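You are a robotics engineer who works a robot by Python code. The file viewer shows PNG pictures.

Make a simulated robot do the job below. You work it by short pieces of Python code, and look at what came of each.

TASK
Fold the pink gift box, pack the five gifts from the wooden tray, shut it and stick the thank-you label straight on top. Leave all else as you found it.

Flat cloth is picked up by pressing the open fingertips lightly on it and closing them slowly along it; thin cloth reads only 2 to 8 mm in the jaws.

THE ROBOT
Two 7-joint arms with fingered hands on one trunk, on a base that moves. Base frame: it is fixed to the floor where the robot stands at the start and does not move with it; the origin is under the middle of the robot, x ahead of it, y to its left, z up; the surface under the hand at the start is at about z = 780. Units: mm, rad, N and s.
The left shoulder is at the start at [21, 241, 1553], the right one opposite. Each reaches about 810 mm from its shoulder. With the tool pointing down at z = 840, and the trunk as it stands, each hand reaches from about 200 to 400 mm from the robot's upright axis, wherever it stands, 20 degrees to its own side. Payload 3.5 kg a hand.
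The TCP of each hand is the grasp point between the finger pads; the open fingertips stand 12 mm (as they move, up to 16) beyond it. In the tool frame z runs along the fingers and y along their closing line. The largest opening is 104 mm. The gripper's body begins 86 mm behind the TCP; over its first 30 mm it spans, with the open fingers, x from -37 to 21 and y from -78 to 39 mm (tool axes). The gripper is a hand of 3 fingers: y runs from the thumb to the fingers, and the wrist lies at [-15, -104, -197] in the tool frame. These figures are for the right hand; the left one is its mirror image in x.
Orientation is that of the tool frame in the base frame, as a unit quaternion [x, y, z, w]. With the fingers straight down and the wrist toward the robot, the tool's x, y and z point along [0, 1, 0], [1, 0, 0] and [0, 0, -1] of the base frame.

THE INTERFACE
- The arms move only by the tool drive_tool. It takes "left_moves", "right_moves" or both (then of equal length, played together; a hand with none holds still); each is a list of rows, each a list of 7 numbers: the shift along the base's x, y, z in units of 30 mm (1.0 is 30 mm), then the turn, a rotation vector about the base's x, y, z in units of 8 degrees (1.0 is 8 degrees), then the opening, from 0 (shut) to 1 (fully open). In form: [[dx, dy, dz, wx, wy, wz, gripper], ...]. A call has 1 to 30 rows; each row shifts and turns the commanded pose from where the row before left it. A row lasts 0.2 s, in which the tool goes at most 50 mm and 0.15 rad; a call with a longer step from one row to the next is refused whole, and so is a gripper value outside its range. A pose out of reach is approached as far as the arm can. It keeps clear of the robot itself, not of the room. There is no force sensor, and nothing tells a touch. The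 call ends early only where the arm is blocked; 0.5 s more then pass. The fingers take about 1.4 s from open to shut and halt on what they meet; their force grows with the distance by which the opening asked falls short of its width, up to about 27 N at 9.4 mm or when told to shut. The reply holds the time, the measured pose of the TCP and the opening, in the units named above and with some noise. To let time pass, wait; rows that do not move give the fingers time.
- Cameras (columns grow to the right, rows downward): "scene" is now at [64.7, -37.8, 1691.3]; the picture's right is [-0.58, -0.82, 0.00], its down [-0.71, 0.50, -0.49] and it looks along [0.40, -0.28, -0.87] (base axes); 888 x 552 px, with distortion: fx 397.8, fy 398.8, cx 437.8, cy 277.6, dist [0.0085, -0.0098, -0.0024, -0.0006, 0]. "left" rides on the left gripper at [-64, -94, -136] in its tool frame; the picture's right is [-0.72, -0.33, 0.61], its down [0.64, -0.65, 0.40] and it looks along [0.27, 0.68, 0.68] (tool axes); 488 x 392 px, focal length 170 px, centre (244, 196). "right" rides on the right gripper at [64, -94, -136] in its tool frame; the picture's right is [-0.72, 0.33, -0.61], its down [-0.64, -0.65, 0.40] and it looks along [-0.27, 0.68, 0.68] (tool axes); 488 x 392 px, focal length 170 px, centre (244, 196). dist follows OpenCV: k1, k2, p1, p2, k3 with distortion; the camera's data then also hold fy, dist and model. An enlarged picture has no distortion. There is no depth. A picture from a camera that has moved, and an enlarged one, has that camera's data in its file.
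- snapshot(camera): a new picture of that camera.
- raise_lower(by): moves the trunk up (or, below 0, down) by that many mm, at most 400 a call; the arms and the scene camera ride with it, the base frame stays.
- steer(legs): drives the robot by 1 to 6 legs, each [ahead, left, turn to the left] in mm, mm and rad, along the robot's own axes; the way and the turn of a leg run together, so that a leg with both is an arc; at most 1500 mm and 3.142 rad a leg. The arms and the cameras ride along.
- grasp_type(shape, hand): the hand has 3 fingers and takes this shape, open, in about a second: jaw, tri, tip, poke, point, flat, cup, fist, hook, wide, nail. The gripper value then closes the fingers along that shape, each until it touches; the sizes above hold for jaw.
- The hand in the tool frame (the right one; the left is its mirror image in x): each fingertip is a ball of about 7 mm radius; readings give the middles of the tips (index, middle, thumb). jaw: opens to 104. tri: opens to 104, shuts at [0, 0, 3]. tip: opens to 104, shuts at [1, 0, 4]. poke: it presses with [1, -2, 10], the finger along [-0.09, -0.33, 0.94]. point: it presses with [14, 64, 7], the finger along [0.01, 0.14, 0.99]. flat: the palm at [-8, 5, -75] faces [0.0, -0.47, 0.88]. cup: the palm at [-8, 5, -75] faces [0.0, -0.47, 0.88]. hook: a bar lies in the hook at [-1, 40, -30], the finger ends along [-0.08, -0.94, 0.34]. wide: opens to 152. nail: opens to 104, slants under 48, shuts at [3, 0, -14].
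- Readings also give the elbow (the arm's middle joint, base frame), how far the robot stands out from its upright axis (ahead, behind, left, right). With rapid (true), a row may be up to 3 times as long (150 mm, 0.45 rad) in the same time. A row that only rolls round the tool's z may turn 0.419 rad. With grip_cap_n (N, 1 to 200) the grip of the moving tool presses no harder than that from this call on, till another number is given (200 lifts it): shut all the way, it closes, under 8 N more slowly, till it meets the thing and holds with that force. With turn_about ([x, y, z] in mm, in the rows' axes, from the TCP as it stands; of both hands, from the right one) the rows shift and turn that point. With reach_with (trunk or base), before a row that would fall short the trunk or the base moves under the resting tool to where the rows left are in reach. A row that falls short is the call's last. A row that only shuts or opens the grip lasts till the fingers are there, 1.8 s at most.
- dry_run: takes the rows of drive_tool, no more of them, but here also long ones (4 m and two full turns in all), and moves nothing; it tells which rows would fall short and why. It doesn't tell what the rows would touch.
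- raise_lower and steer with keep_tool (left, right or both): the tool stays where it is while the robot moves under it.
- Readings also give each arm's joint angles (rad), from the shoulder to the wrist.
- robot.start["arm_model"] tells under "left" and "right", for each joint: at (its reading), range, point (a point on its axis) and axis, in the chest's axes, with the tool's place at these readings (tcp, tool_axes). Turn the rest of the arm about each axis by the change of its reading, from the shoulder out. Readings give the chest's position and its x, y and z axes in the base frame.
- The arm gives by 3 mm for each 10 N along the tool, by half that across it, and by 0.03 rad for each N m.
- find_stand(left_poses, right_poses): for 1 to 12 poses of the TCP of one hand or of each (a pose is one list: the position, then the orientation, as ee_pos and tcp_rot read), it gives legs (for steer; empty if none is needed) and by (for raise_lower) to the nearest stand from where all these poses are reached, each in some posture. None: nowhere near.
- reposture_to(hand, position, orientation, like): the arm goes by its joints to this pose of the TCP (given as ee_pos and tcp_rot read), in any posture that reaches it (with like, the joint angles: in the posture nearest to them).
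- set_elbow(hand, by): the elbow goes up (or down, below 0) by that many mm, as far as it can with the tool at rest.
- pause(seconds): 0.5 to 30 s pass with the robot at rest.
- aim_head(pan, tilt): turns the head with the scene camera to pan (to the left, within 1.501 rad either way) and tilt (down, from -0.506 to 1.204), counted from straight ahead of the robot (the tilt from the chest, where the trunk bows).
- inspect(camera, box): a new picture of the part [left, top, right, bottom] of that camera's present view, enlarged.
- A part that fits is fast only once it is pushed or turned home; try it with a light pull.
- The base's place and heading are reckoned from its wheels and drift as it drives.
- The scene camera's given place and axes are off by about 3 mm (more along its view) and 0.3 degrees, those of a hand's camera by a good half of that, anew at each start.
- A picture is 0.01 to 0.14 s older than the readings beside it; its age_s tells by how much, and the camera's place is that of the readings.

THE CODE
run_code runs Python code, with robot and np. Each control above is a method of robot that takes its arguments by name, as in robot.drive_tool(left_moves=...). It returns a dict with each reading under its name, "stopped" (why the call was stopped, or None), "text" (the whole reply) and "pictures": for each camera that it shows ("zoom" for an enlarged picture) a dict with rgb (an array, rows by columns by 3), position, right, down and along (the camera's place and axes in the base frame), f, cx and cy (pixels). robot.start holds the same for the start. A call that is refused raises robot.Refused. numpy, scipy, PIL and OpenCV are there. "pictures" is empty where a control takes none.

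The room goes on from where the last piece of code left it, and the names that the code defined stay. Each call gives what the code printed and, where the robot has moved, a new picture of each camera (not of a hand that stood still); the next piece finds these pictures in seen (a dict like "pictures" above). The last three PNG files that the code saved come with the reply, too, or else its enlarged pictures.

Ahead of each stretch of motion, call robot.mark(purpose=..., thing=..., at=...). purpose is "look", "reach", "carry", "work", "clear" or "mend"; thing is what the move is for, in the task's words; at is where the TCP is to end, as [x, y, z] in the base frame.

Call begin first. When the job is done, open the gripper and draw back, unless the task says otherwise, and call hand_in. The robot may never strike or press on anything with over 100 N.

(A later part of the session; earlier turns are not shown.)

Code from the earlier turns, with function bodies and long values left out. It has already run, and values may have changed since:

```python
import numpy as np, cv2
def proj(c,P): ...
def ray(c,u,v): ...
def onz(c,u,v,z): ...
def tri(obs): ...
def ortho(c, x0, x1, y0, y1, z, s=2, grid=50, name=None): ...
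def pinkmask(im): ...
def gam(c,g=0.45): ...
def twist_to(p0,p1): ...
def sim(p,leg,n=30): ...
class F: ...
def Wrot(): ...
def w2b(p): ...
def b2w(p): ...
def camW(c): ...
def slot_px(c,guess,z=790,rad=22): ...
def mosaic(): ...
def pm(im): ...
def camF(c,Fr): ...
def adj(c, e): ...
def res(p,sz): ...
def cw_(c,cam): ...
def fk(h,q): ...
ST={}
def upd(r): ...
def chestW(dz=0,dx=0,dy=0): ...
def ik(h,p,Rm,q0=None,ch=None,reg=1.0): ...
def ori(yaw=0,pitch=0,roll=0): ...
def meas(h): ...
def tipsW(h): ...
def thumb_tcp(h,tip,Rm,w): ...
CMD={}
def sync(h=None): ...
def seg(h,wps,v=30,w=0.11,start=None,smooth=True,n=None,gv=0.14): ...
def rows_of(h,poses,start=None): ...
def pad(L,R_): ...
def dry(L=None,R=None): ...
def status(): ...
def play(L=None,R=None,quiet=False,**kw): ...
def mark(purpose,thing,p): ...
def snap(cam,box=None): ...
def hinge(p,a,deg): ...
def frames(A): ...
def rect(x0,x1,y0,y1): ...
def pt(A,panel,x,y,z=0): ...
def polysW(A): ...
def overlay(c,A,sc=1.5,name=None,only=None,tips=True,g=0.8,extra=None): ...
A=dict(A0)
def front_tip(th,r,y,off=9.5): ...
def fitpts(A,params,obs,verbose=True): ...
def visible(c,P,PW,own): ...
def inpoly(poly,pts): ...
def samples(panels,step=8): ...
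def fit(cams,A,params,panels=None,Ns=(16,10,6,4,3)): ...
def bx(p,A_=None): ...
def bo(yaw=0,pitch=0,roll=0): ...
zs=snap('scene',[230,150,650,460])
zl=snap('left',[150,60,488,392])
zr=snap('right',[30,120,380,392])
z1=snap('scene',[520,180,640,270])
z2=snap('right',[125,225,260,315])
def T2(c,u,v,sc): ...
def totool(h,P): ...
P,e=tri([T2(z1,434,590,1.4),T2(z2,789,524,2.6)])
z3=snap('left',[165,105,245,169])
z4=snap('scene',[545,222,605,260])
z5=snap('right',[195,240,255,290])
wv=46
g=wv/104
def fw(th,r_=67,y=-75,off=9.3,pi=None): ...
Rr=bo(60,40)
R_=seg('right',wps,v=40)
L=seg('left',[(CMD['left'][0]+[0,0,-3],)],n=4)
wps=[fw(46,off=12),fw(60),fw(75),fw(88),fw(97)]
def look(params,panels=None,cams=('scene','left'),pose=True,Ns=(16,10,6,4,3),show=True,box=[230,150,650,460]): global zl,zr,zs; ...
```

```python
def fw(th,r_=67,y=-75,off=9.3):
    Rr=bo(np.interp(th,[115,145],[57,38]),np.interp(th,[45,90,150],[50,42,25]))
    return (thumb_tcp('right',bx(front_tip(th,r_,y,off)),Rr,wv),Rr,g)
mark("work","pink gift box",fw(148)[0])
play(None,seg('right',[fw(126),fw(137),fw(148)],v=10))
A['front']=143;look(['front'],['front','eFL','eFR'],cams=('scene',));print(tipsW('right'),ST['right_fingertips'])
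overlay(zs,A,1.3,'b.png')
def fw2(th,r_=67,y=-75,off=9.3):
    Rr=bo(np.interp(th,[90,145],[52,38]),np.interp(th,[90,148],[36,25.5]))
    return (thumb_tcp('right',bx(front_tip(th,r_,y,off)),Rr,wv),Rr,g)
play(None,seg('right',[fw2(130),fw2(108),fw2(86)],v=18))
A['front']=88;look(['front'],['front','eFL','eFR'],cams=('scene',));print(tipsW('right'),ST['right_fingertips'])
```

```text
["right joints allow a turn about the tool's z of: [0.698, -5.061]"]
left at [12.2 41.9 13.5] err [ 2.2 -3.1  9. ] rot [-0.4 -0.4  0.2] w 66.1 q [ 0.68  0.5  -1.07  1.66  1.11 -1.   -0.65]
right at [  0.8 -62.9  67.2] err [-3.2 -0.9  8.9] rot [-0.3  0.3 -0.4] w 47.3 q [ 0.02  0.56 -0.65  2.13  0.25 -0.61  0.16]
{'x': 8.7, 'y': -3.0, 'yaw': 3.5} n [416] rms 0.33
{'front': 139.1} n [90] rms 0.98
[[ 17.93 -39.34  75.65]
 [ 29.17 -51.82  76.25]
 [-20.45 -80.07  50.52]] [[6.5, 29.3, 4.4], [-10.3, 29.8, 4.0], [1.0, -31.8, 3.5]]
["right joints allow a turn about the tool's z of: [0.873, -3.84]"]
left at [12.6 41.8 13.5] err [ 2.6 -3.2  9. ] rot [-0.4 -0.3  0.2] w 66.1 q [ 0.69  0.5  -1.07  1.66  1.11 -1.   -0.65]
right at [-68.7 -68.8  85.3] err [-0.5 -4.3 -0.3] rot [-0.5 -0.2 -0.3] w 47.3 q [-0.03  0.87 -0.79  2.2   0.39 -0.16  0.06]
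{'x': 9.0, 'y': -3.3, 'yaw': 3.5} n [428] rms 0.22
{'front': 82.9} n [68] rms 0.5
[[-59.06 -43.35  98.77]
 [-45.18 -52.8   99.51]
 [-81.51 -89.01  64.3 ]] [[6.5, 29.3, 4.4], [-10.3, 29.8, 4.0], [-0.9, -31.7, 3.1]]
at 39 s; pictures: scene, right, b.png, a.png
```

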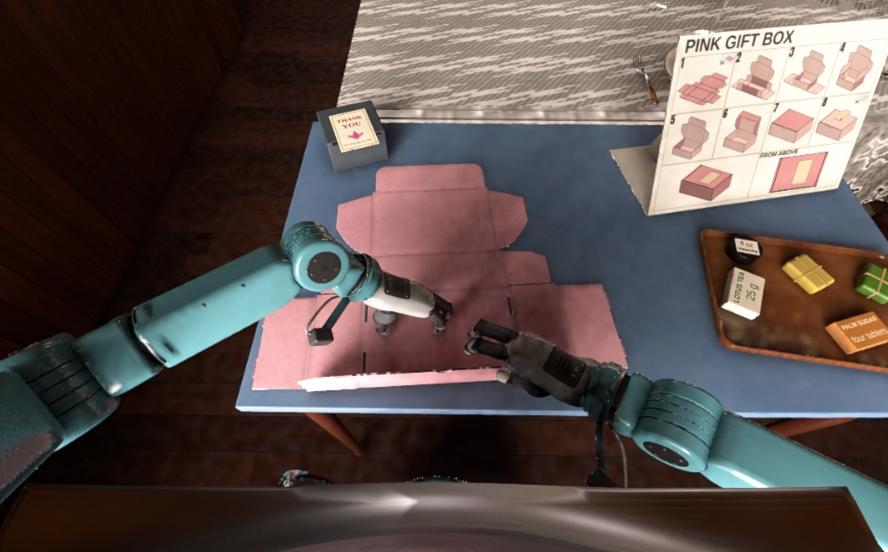

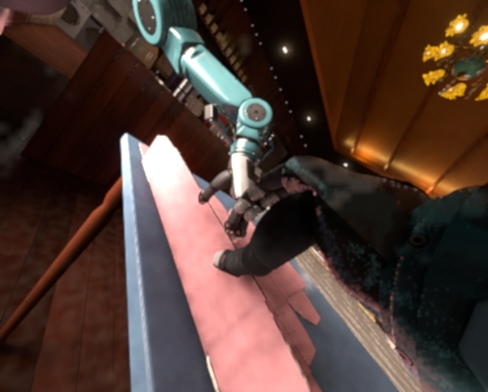

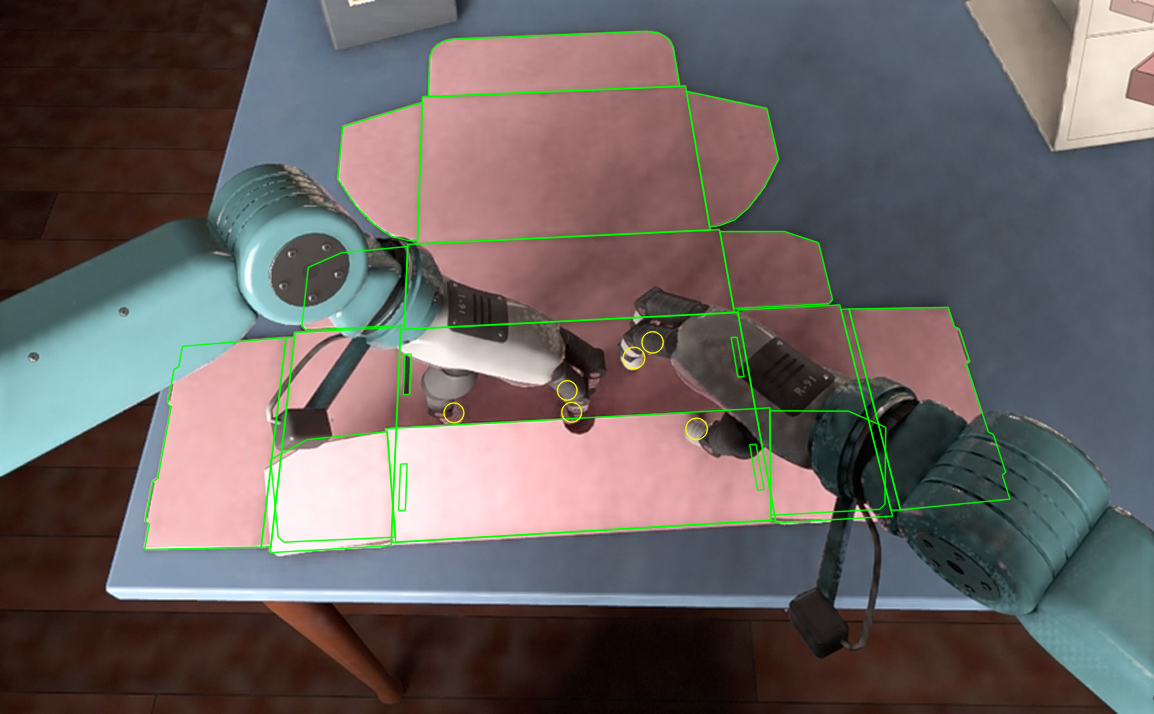

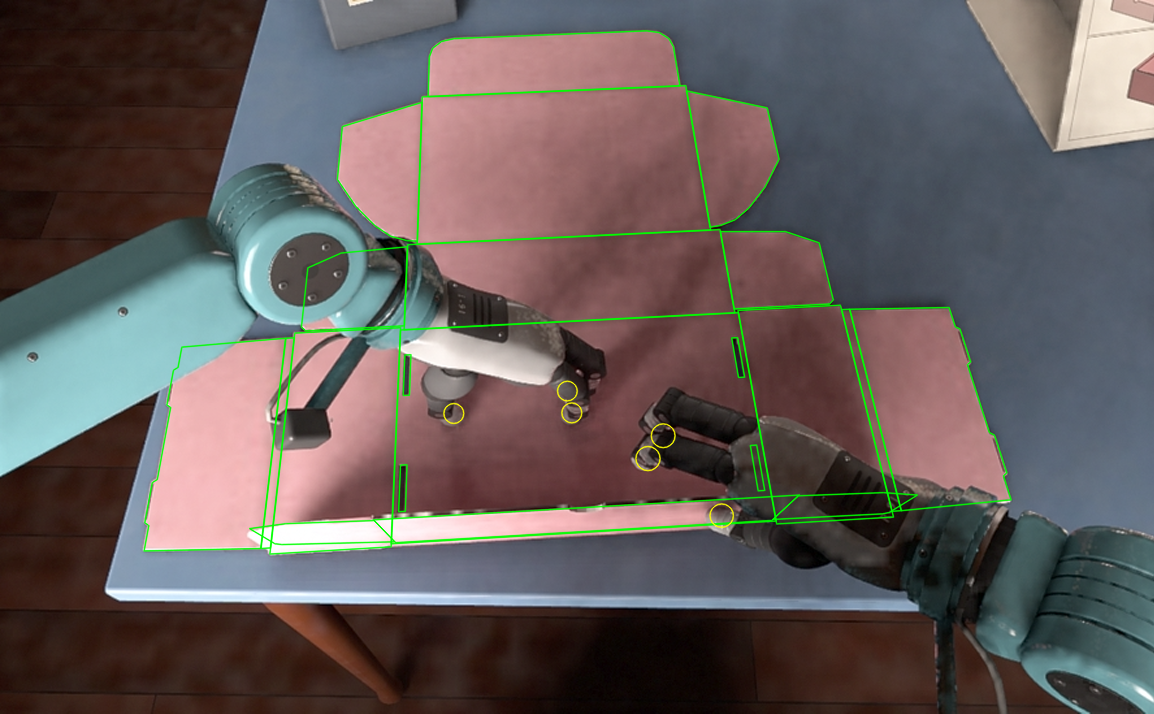

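```python
p0=CMD['right'][0]
mark("clear","pink gift box",p0+[-20,-3,0])
play(None,seg('right',[(p0+[-20,-3,-2],)],v=12))
A['front']=75;look(['front','eFL','eFR'],['front','eFL','eFR'],cams=('scene','left'));print(tipsW('right'))
overlay(zl,A,2,'b.png');
```

```text
["right joints allow a turn about the tool's z of: [0.698, -1.745]"]
left at [12.6 41.8 13.5] err [ 2.6 -3.2  9. ] rot [-0.4 -0.3  0.2] w 66.1 q [ 0.69  0.5  -1.07  1.66  1.11 -1.   -0.65]
right at [-88.  -68.7  83.4] err [ 0.3 -1.2 -0.2] rot [-0.5 -0.4 -0.3] w 46.8 q [-0.13  0.88 -0.75  2.23  0.35 -0.15  0.05]
{'x': 9.0, 'y': -2.9, 'yaw': 3.5} n [441] rms 0.21
{'front': 72.3, 'eFL': -2.7, 'eFR': 0.5} n [104, 36] rms 0.31
[[ -78.39  -43.24   96.9 ]
 [ -64.51  -52.69   97.69]
 [-101.87  -87.75   62.44]]
at 40 s; pictures: scene, right, a.png, b.png
```

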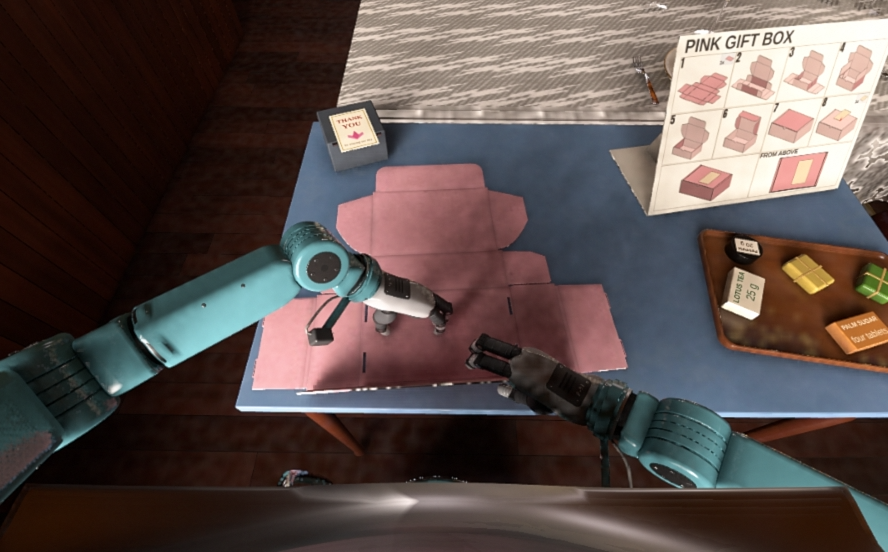

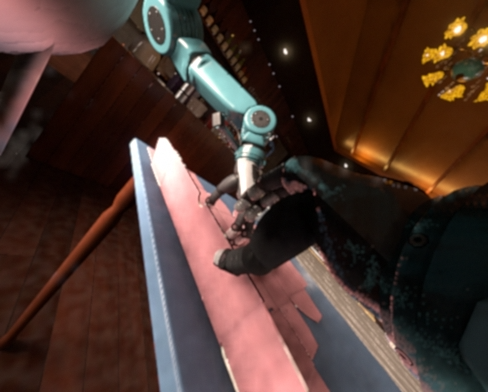

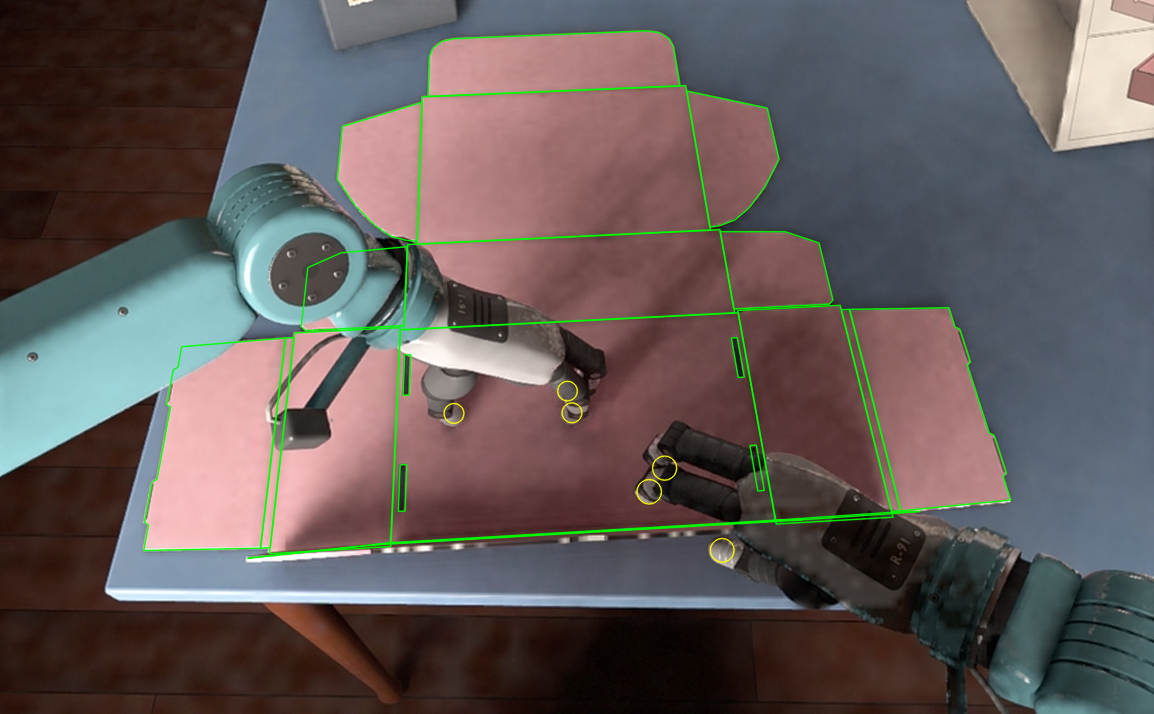

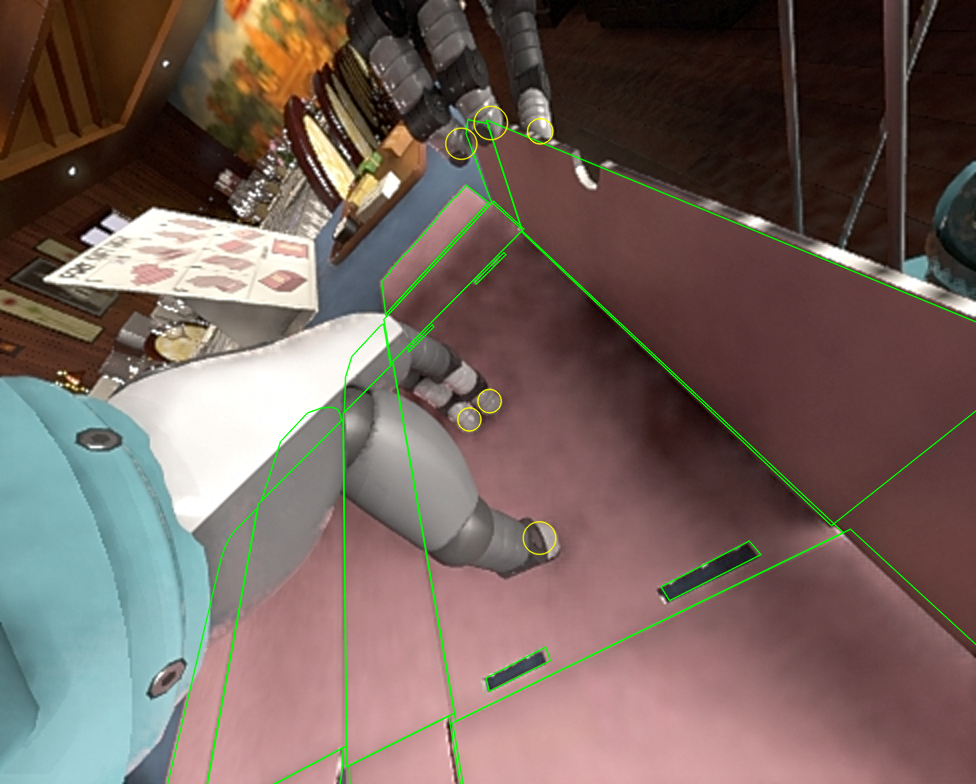

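```python
mark("work","pink gift box",fw2(142)[0])
play(None,seg('right',[fw2(86),fw2(108),fw2(126),fw2(142)],v=14))
A['front']=138;look(['front'],['front','eFL','eFR'],cams=('scene',),show=False)
z=snap('scene',[280,310,400,400]);overlay(z,A,1.3,'b.png')
upd(robot.pause(seconds=12));status()
look(['front'],['front','eFL','eFR'],cams=('scene',),show=False)
mark("clear","pink gift box",fw2(66)[0])
play(None,seg('right',[fw2(126),fw2(108),fw2(86),fw2(68)],v=18))
A['front']=76;look(['front','eFL','eFR'],['front','eFL','eFR'],cams=('scene','left'));print(tipsW('right'))
```

```text
["right joints allow a turn about the tool's z of: [0.698, -0.873]"]
left at [12.4 41.8 13.5] err [ 2.4 -3.2  9. ] rot [-0.3 -0.5  0.2] w 66.1 q [ 0.68  0.5  -1.07  1.66  1.11 -1.   -0.65]
right at [ -2.7 -64.2  67.7] err [-1.8 -1.9  3.8] rot [-0.5  0.4 -0.5] w 48.2 q [ 0.01  0.58 -0.65  2.13  0.26 -0.58  0.14]
{'x': 8.8, 'y': -3.1, 'yaw': 3.5} n [421] rms 0.35
{'front': 136.6} n [86] rms 1.5
left at [13.  41.8 13.5] err [ 3.  -3.2  9. ] rot [-0.4 -0.4  0.2] w 66.5 q [ 0.68  0.5  -1.07  1.66  1.11 -1.   -0.64]
right at [ -2.3 -63.2  65.9] err [-1.4 -0.9  2. ] rot [-0.3  0.2 -0.6] w 46.3 q [ 0.01  0.58 -0.65  2.13  0.26 -0.57  0.14]
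{'x': 10.6, 'y': -3.2, 'yaw': 4.2} n [404] rms 0.25
{'front': 136.8} n [89] rms 1.55
["right joints allow a turn about the tool's z of: [0.873, -3.665]"]
left at [13.1 41.7 13.5] err [ 3.1 -3.3  9. ] rot [-0.3 -0.5  0. ] w 66.5 q [ 0.69  0.5  -1.07  1.66  1.11 -1.   -0.64]
right at [-85.9 -68.8  79.6] err [-0.6 -1.7  1.5] rot [-0.2 -0.5 -0.1] w 46.1 q [-0.08  0.89 -0.79  2.2   0.39 -0.12  0.03]
{'x': 10.8, 'y': -3.1, 'yaw': 4.2} n [438] rms 0.22
{'front': 80.5, 'eFL': -3.3, 'eFR': -2.0} n [85, 37] rms 0.49
[[-76.77 -43.3   93.24]
 [-62.73 -52.51  94.01]
 [-98.93 -87.1   60.14]]
at 55 s; pictures: scene, right, b.png, a.png
```

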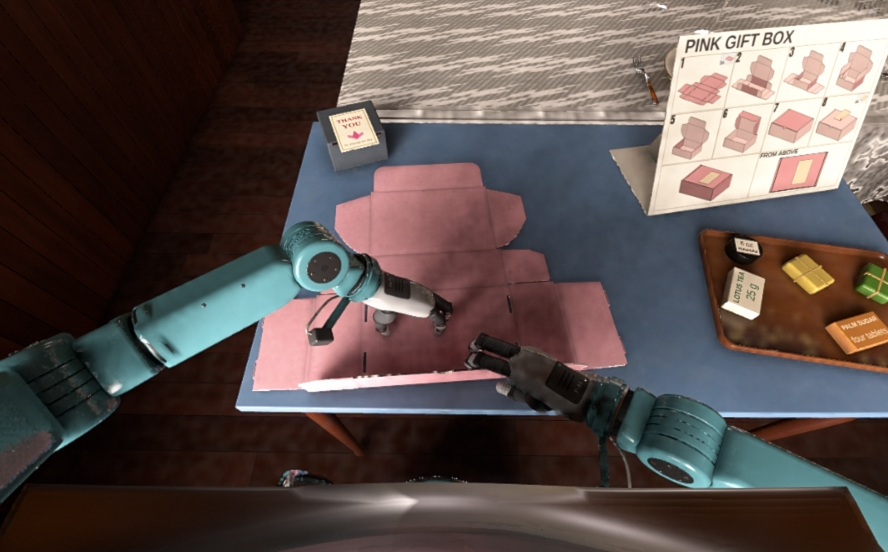

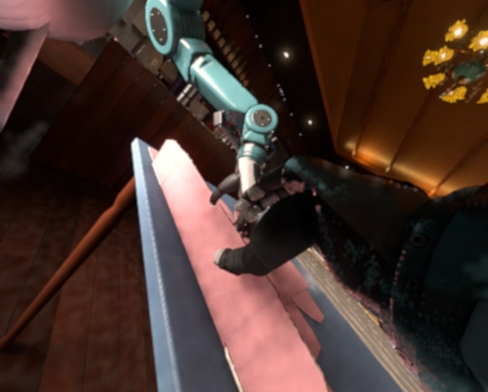

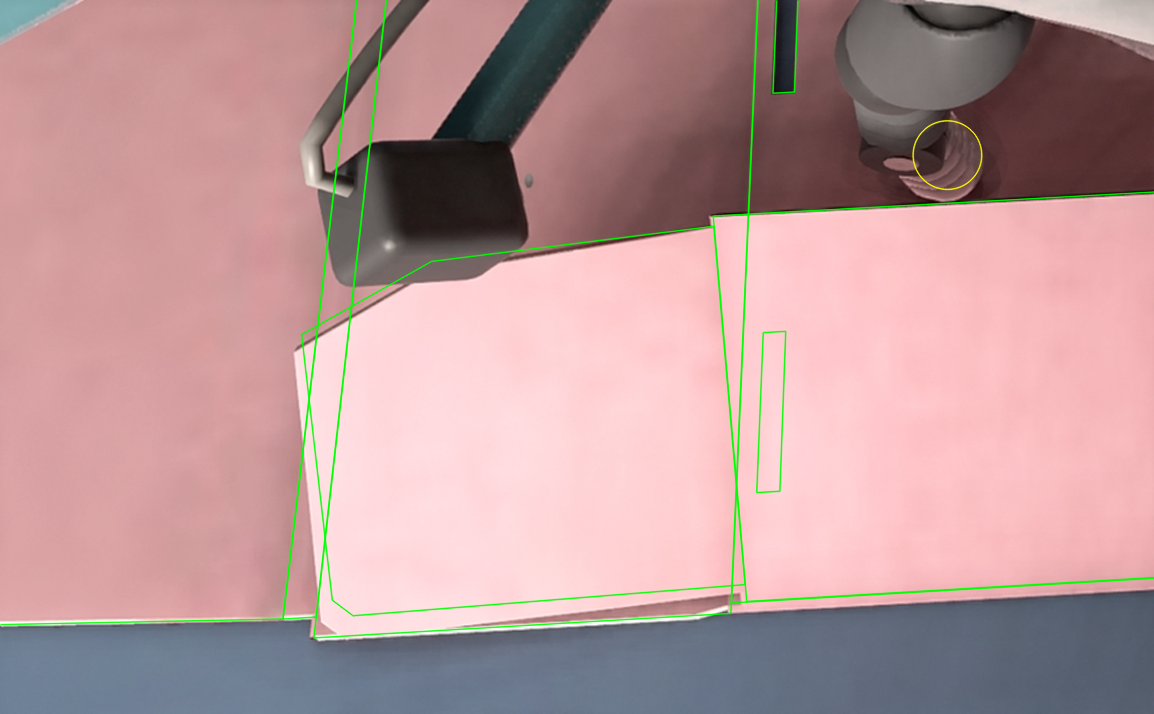

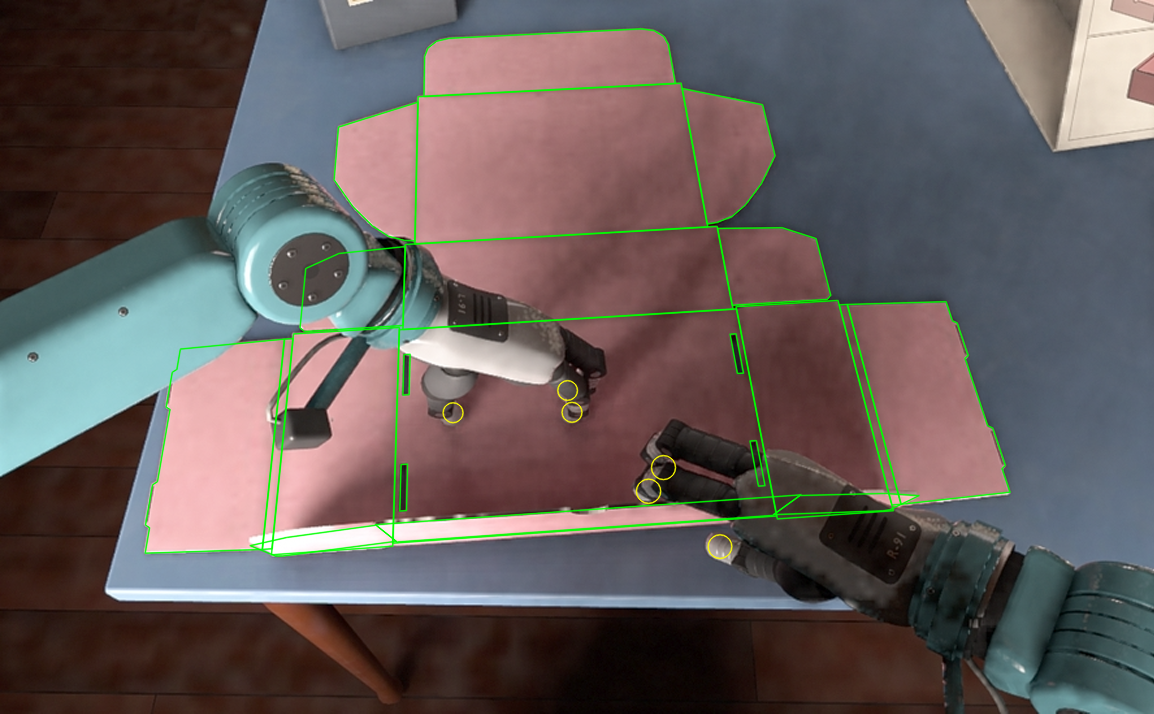

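```python
mark("work","pink gift box",fw2(140)[0])
play(None,seg('right',[fw2(86),fw2(108),fw2(126),fw2(139.5)],v=15))
upd(robot.pause(seconds=30));status()
A['front']=136;look(['front'],['front','eFL','eFR'],cams=('scene',),show=False)
mark("clear","pink gift box",fw2(76)[0])
play(None,seg('right',[fw2(126),fw2(108),fw2(90),fw2(76)],v=18))
A['front']=86;look(['front'],['front'],cams=('scene','left'));print(tipsW('right'))
```

```text
["right joints allow a turn about the tool's z of: [0.698, -0.873]"]
left at [13.  41.8 13.5] err [ 3.  -3.2  9. ] rot [-0.4 -0.4  0.3] w 66.5 q [ 0.69  0.5  -1.07  1.66  1.11 -1.   -0.64]
right at [ -2.7 -64.5  68.9] err [-1.9 -1.9  2.8] rot [-0.1  0.2 -0.3] w 47.8 q [ 0.03  0.61 -0.67  2.13  0.3  -0.55  0.13]
left at [13.1 41.8 13.5] err [ 3.1 -3.2  9. ] rot [-0.4 -0.4  0.3] w 66.6 q [ 0.68  0.5  -1.07  1.66  1.11 -1.   -0.64]
right at [ -2.5 -63.5  67.4] err [-1.7 -0.9  1.3] rot [-0.3  0.  -0.2] w 46.7 q [ 0.03  0.61 -0.67  2.12  0.3  -0.55  0.13]
{'x': 12.0, 'y': -3.2, 'yaw': 4.7} n [397] rms 0.37
{'front': 135.8} n [87] rms 1.5
["right joints allow a turn about the tool's z of: [0.873, -3.665]"]
left at [13.2 41.7 13.4] err [ 3.2 -3.3  8.9] rot [-0.3 -0.4  0.3] w 66.6 q [ 0.69  0.5  -1.07  1.66  1.11 -1.   -0.64]
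right at [-76.8 -67.3  83.1] err [-1.8 -0.2  0.9] rot [-0.5 -0.1 -0.3] w 45.3 q [-0.04  0.89 -0.81  2.2   0.43 -0.14  0.02]
{'x': 12.1, 'y': -3.0, 'yaw': 4.7} n [434] rms 0.22
{'front': 80.9} n [55, 31] rms 0.51
[[-67.69 -41.67  96.54]
 [-53.61 -50.83  97.27]
 [-89.48 -86.39  62.38]]
at 88 s; pictures: scene, right, a.png
```

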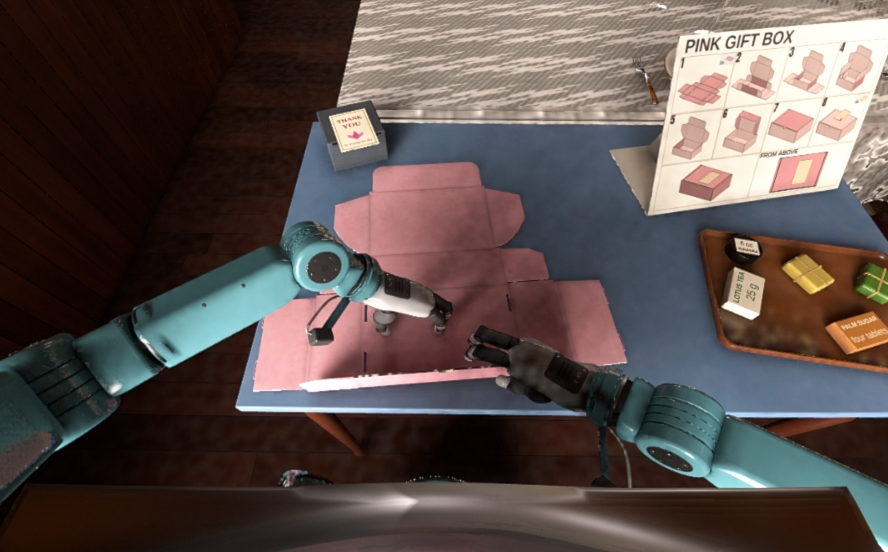

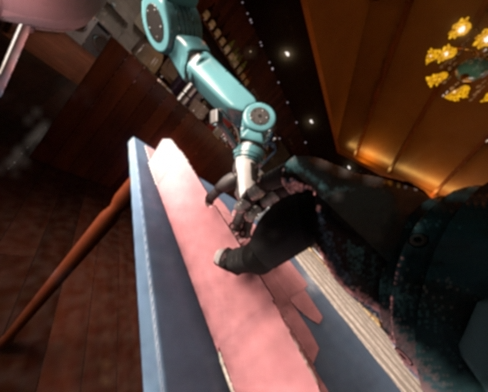

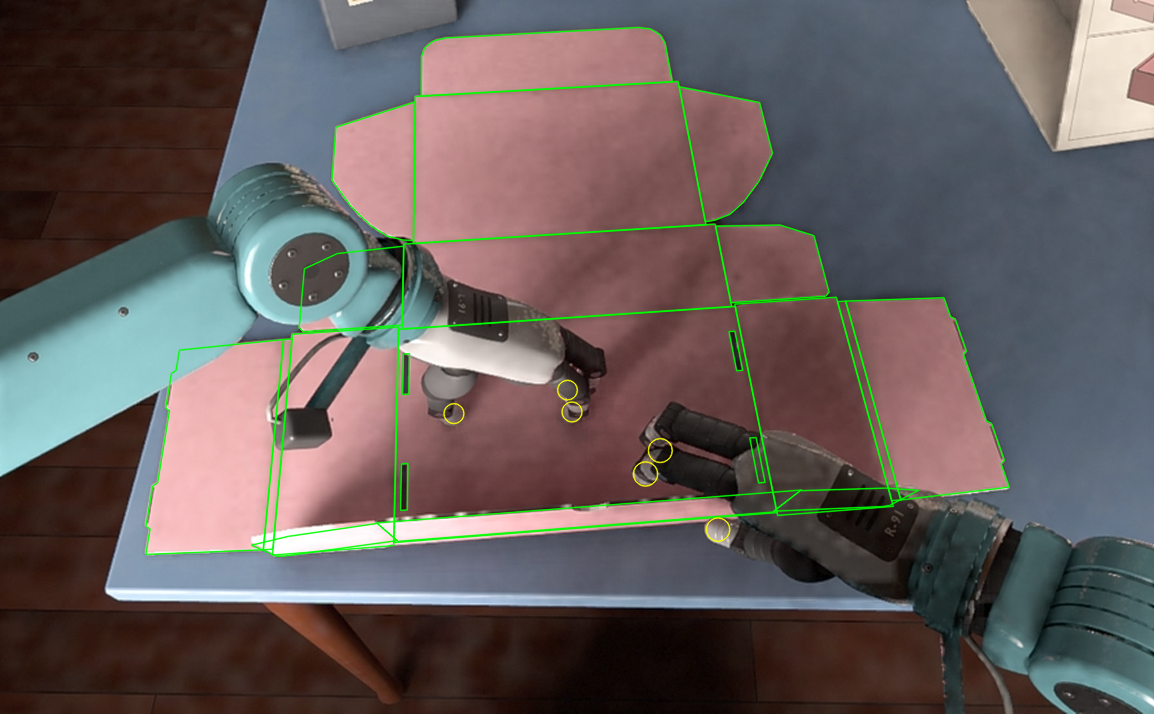

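```python
def Aw(**k): B=dict(A);B.update(k);return B
def thumb_pose(h,P,Rr,w): return (thumb_tcp(h,P,Rr,w),Rr,w/104)
wv=42
def earF(beta,wall,yaw,pitch,r_=59,s_=54,off=9.5):
    return thumb_pose('right',pt(Aw(front=wall,eFR=beta),'eFR',-81-r_,-125.3-s_,-off),bo(yaw,pitch),wv)
pre=earF(0,81,55,34,off=20)
wps=[earF(0,81,55,34,off=12),earF(25,85,56,34),earF(50,86,60,33),earF(75,84,65,32),earF(100,79,70,31),earF(125,73,75,30),earF(145,69,78,30)]
for w_ in [pre]+wps: print(w_[0],ik('right',w_[0],w_[1])[:2])
mark("work","pink gift box",wps[-1][0])
R_=seg('right',[pre+(25,)]+wps,v=14);dry(None,R_)
play(None,R_);upd(robot.pause(seconds=3))
A.update(front=70,eFR=138);look(['front','eFR'],['front','eFL','eFR'],cams=('scene','left'),pose=['base','oL','iL','iR','back','lid','tuck','dL','dR','eBR']);print(tipsW('right'))
overlay(snap('left',[190,20,400,180]),A,2.2,'b.png');
```

```text
[ -70.9  -171.31   71.95] (array([ 0.18,  1.26, -1.04,  2.07,  0.34,  0.25,  0.34]), np.float64(0.014887246610219656))
[ -63.02 -170.67   73.2 ] (array([ 0.24,  1.25, -1.07,  2.06,  0.32,  0.24,  0.37]), np.float64(0.016747340263809876))
[ -33.54 -166.66   76.76] (array([ 0.47,  1.22, -1.23,  2.  ,  0.24,  0.25,  0.53]), np.float64(0.024245958450311987))
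[ -13.95 -152.7    77.64] (array([ 0.75,  1.17, -1.47,  1.93,  0.13,  0.26,  0.7 ]), np.float64(0.03083889149858953))
[  -5.35 -131.76   79.79] (array([ 0.04,  0.71, -0.35,  1.89,  1.71, -0.8 , -1.23]), np.float64(0.031423495121152605))
[ -10.1  -107.84   83.84] (array([ 0.15,  0.72, -0.48,  1.89,  1.7 , -0.81, -1.2 ]), np.float64(0.030980904863136857))
[-26.46 -85.17  85.9 ] (array([ 0.22,  0.74, -0.59,  1.92,  1.68, -0.81, -1.17]), np.float64(0.03145674347976756))
[-44.27 -70.89  83.82] (array([ 1.26,  0.93, -2.01,  1.94,  0.16,  0.24,  0.73]), np.float64(0.030094605081397437))
DRY 16 every row is in reach
right fingertips at the last pose, as now bent (base frame): [[593.0, -649.0, 878.0], [599.0, -633.0, 878.0], [645.0, -662.0, 848.0]]
["right joints allow a turn about the tool's z of: [2.618, -4.189]"]
left at [13.2 41.5 13.4] err [ 3.2 -3.5  8.9] rot [-0.4 -0.4  0.2] w 66.6 q [ 0.69  0.5  -1.07  1.66  1.11 -1.   -0.65]
right at [-43.9 -72.1  84.3] err [ 0.4 -1.2  0.5] rot [-0.2 -0.5 -0.1] w 42.2 q [ 1.19  0.95 -1.92  1.95 -0.07  0.24  0.92]
{'x': 12.3, 'y': -3.0, 'yaw': 4.6} n [369] rms 0.2
{'front': 71.8, 'eFR': 147.0} n [109, 25] rms 0.4
[[-46.02 -45.64  94.42]
 [-29.6  -48.08  94.88]
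 [-46.32 -96.1   68.01]]
at 95 s; pictures: scene, right, a.png, b.png
```

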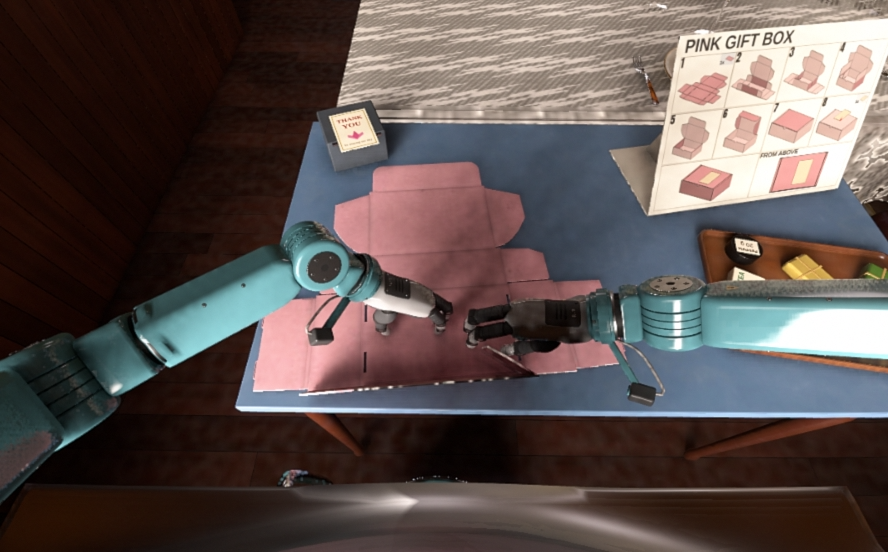

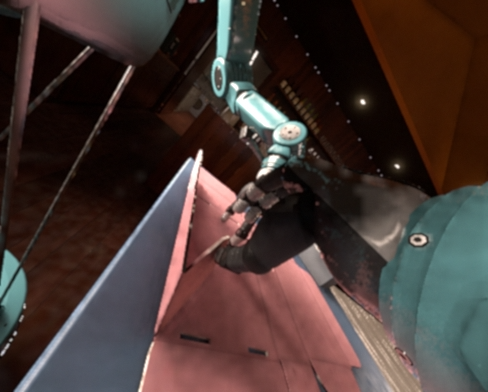

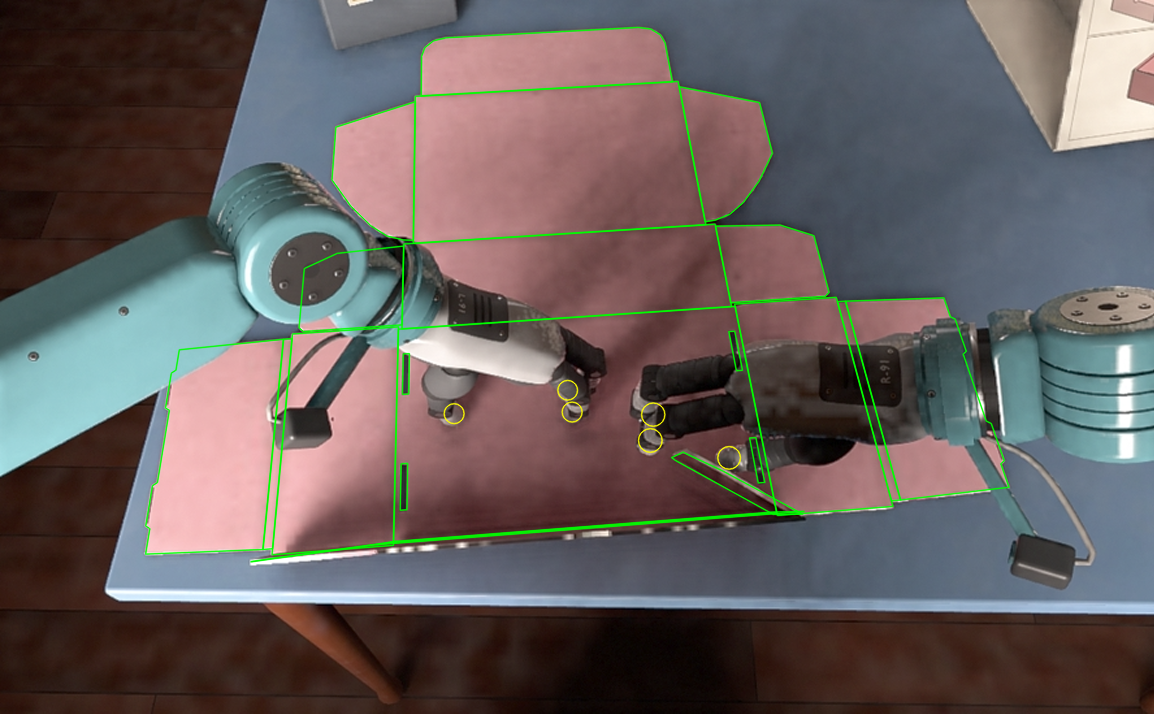

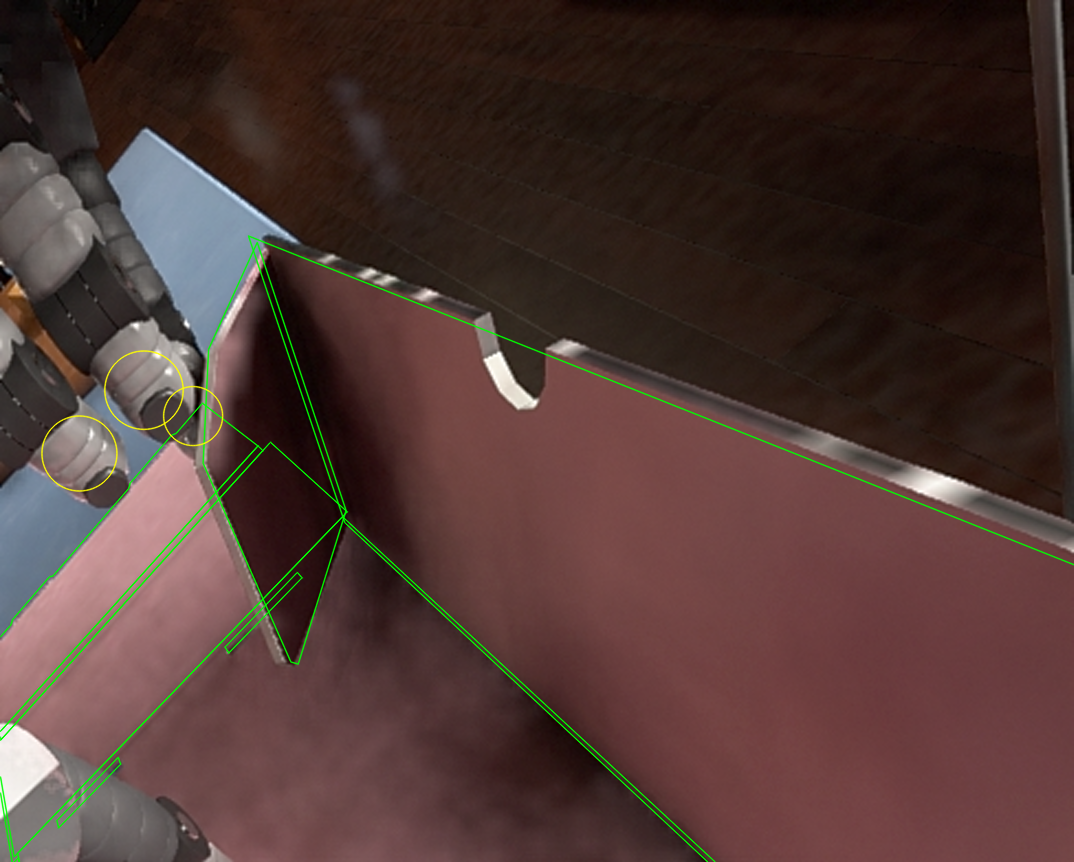

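```python
upd(robot.pause(seconds=2))
def TP(P,yaw,pitch,w,h='right',roll=0): return thumb_pose(h,bx(P),bo(yaw,pitch,roll),w)
wps=[TP([-42,-115,72],76,32,44)+(16,),TP([-25,-160,76],72,34,50)+(22,),TP([50,-205,60],68,36,62),TP([118,-218,22],68,36,62),TP([120,-216,11],68,36,62)+(8,)]
mark("reach","pink gift box",wps[-1][0])
R_=seg('right',wps,v=35);dry(None,R_);play(None,R_)
A.update(front=80,eFR=88);look(['front','eFR'],['front','eFL','eFR'],cams=('scene','left'),pose=['base','oL','iL','iR','back','lid','tuck','dL','dR']);print(tipsW('right'))
overlay(snap('right',[150,220,290,320]),A,2.2,'b.png',g=0.6);
```

```text
DRY 11 every row is in reach
right fingertips at the last pose, as now bent (base frame): [[747.0, -472.0, 831.0], [756.0, -457.0, 831.0], [791.0, -490.0, 798.0]]
["right joints allow a turn about the tool's z of: [4.014, -0.175]"]
left at [13.2 41.5 13.4] err [ 3.2 -3.5  8.9] rot [-0.4 -0.4  0.2] w 66.6 q [ 0.69  0.5  -1.07  1.66  1.11 -1.   -0.65]
right at [ 157.8 -181.7   35.8] err [-0.3 -1.6  0.7] rot [ 0.1 -0.2  0. ] w 61.2 q [ 1.09  0.59 -1.75  0.73  0.1   1.03  0.93]
{'x': 12.3, 'y': -3.2, 'yaw': 4.6} n [393] rms 0.21
{'front': 72.0, 'eFR': 83.5} n [121, 36] rms 0.37
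[[ 162.03 -148.43   53.95]
 [ 177.8  -152.63   54.38]
 [ 150.23 -208.26   11.84]]
at 99 s; pictures: scene, right, a.png, b.png
```

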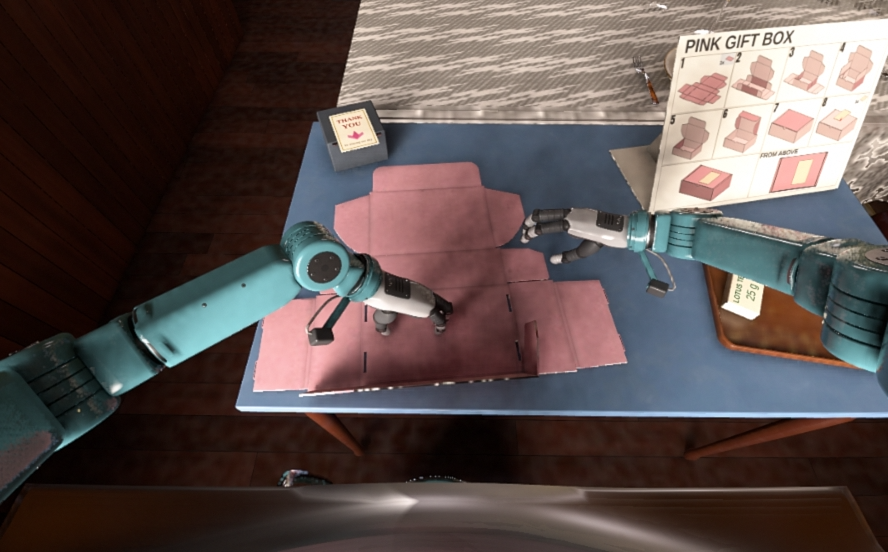

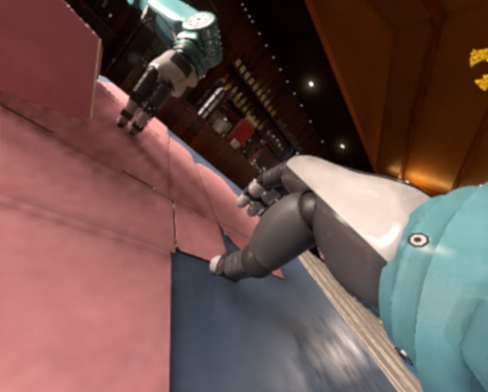

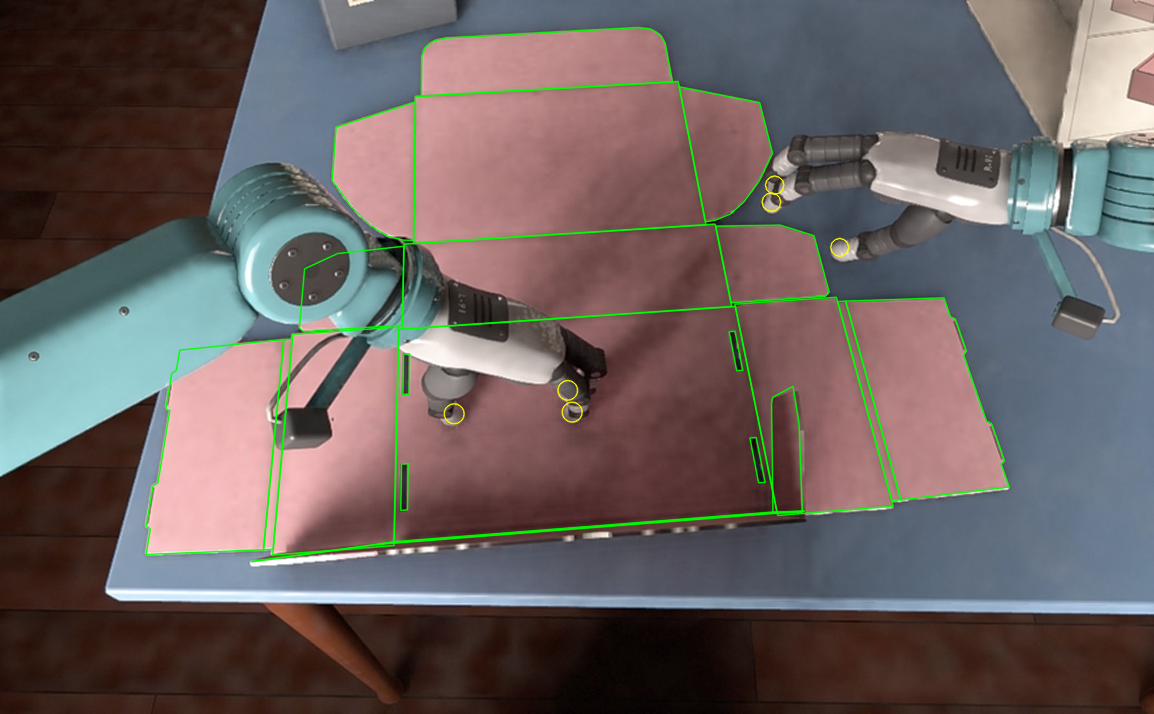

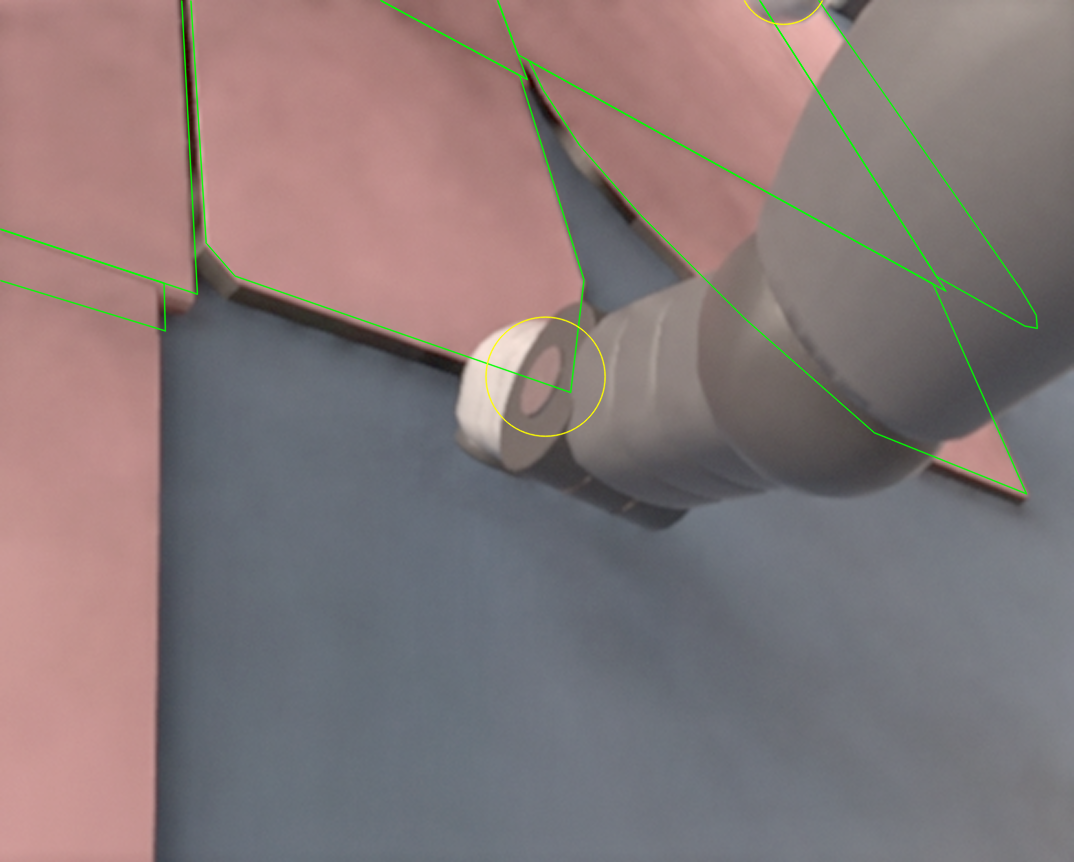

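```python
for k in range(2):
    upd(robot.pause(seconds=5));look(['front','eFR'],['front','eFL','eFR'],cams=('scene','left'),pose=False,Ns=(8,5,3),show=False)
```

```text
{'front': 71.4, 'eFR': 83.6} n [118, 58] rms 0.47
{'front': 71.6, 'eFR': 83.5} n [122, 41] rms 0.41
at 109 s; pictures: scene, 133_zoom.png, 137_zoom.png
```

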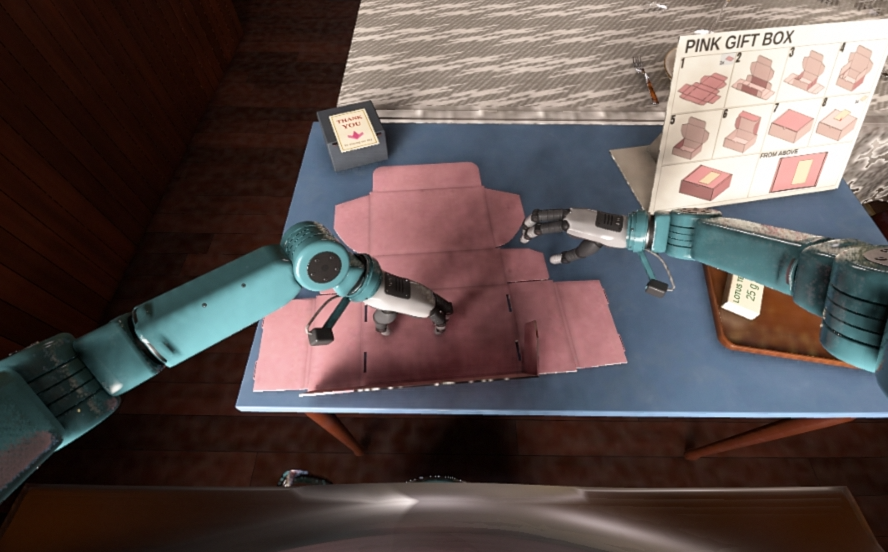

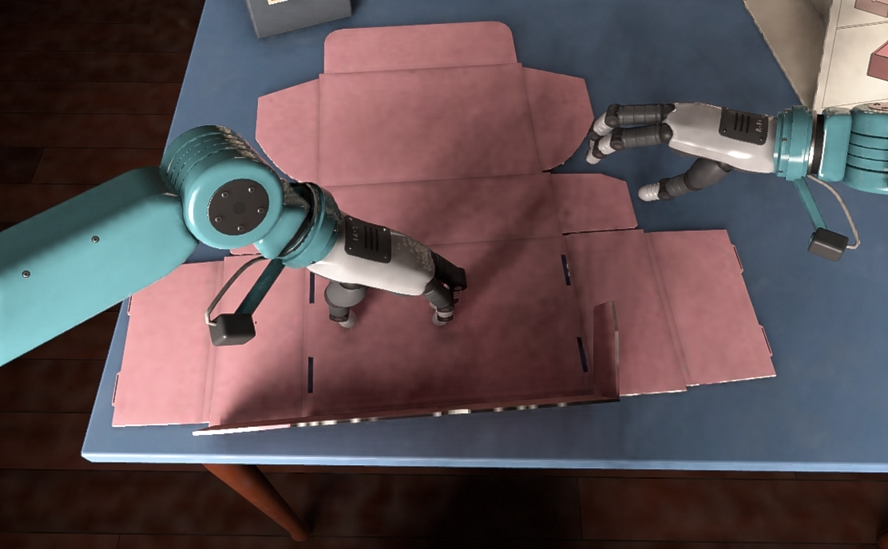

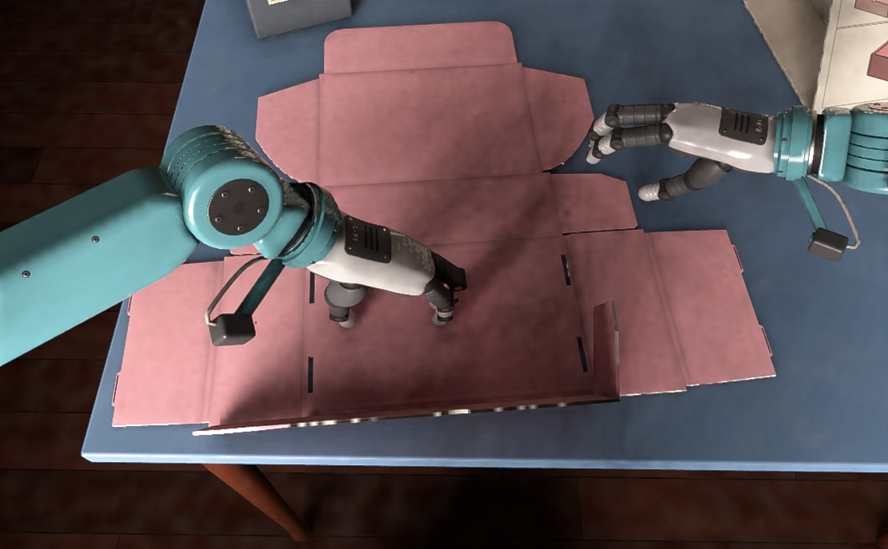

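```python
mark("work","pink gift box",TP([120,-196,5],68,36,62)[0])
play(None,seg('right',[TP([120,-214,4.5],68,36,62),TP([120,-209,4.5],68,36,62),TP([120,-196,4.5],68,36,62)],v=4,smooth=False))
print(tipsW('right'),ST['right_fingertips'])
look(['eBR'],['eBR'],cams=('scene','right'),pose=['base','oL','iL','iR','back','lid','tuck','dL','dR'],show=False)
overlay(snap('right',[150,220,290,320]),A,2.2,'b.png',g=0.6);overlay(snap('scene',[490,220,600,300]),A,1.3,'a.png',g=0.6);
```

```text
["right joints allow a turn about the tool's z of: [4.014, -0.175]"]
left at [13.1 41.5 13.4] err [ 3.1 -3.5  8.9] rot [-0.3 -0.5  0.2] w 66.7 q [ 0.69  0.5  -1.07  1.66  1.11 -1.   -0.65]
right at [ 158.7 -165.9   34. ] err [ 2.  -5.5  5.4] rot [-0.7 -0.3 -0.3] w 62.0 q [ 1.1   0.58 -1.75  0.77  0.09  0.96  0.94]
[[ 162.99 -132.35   51.72]
 [ 178.74 -136.6    52.25]
 [ 151.67 -198.      8.63]] [[5.9, 37.4, 4.8], [-10.4, 38.2, 4.9], [-2.8, -41.4, 1.7]]
{'x': 12.3, 'y': -3.1, 'yaw': 4.7} n [349] rms 0.22
{'eBR': -1.2} n [22, 20] rms 0.46
at 111 s; pictures: scene, right, b.png, a.png
```

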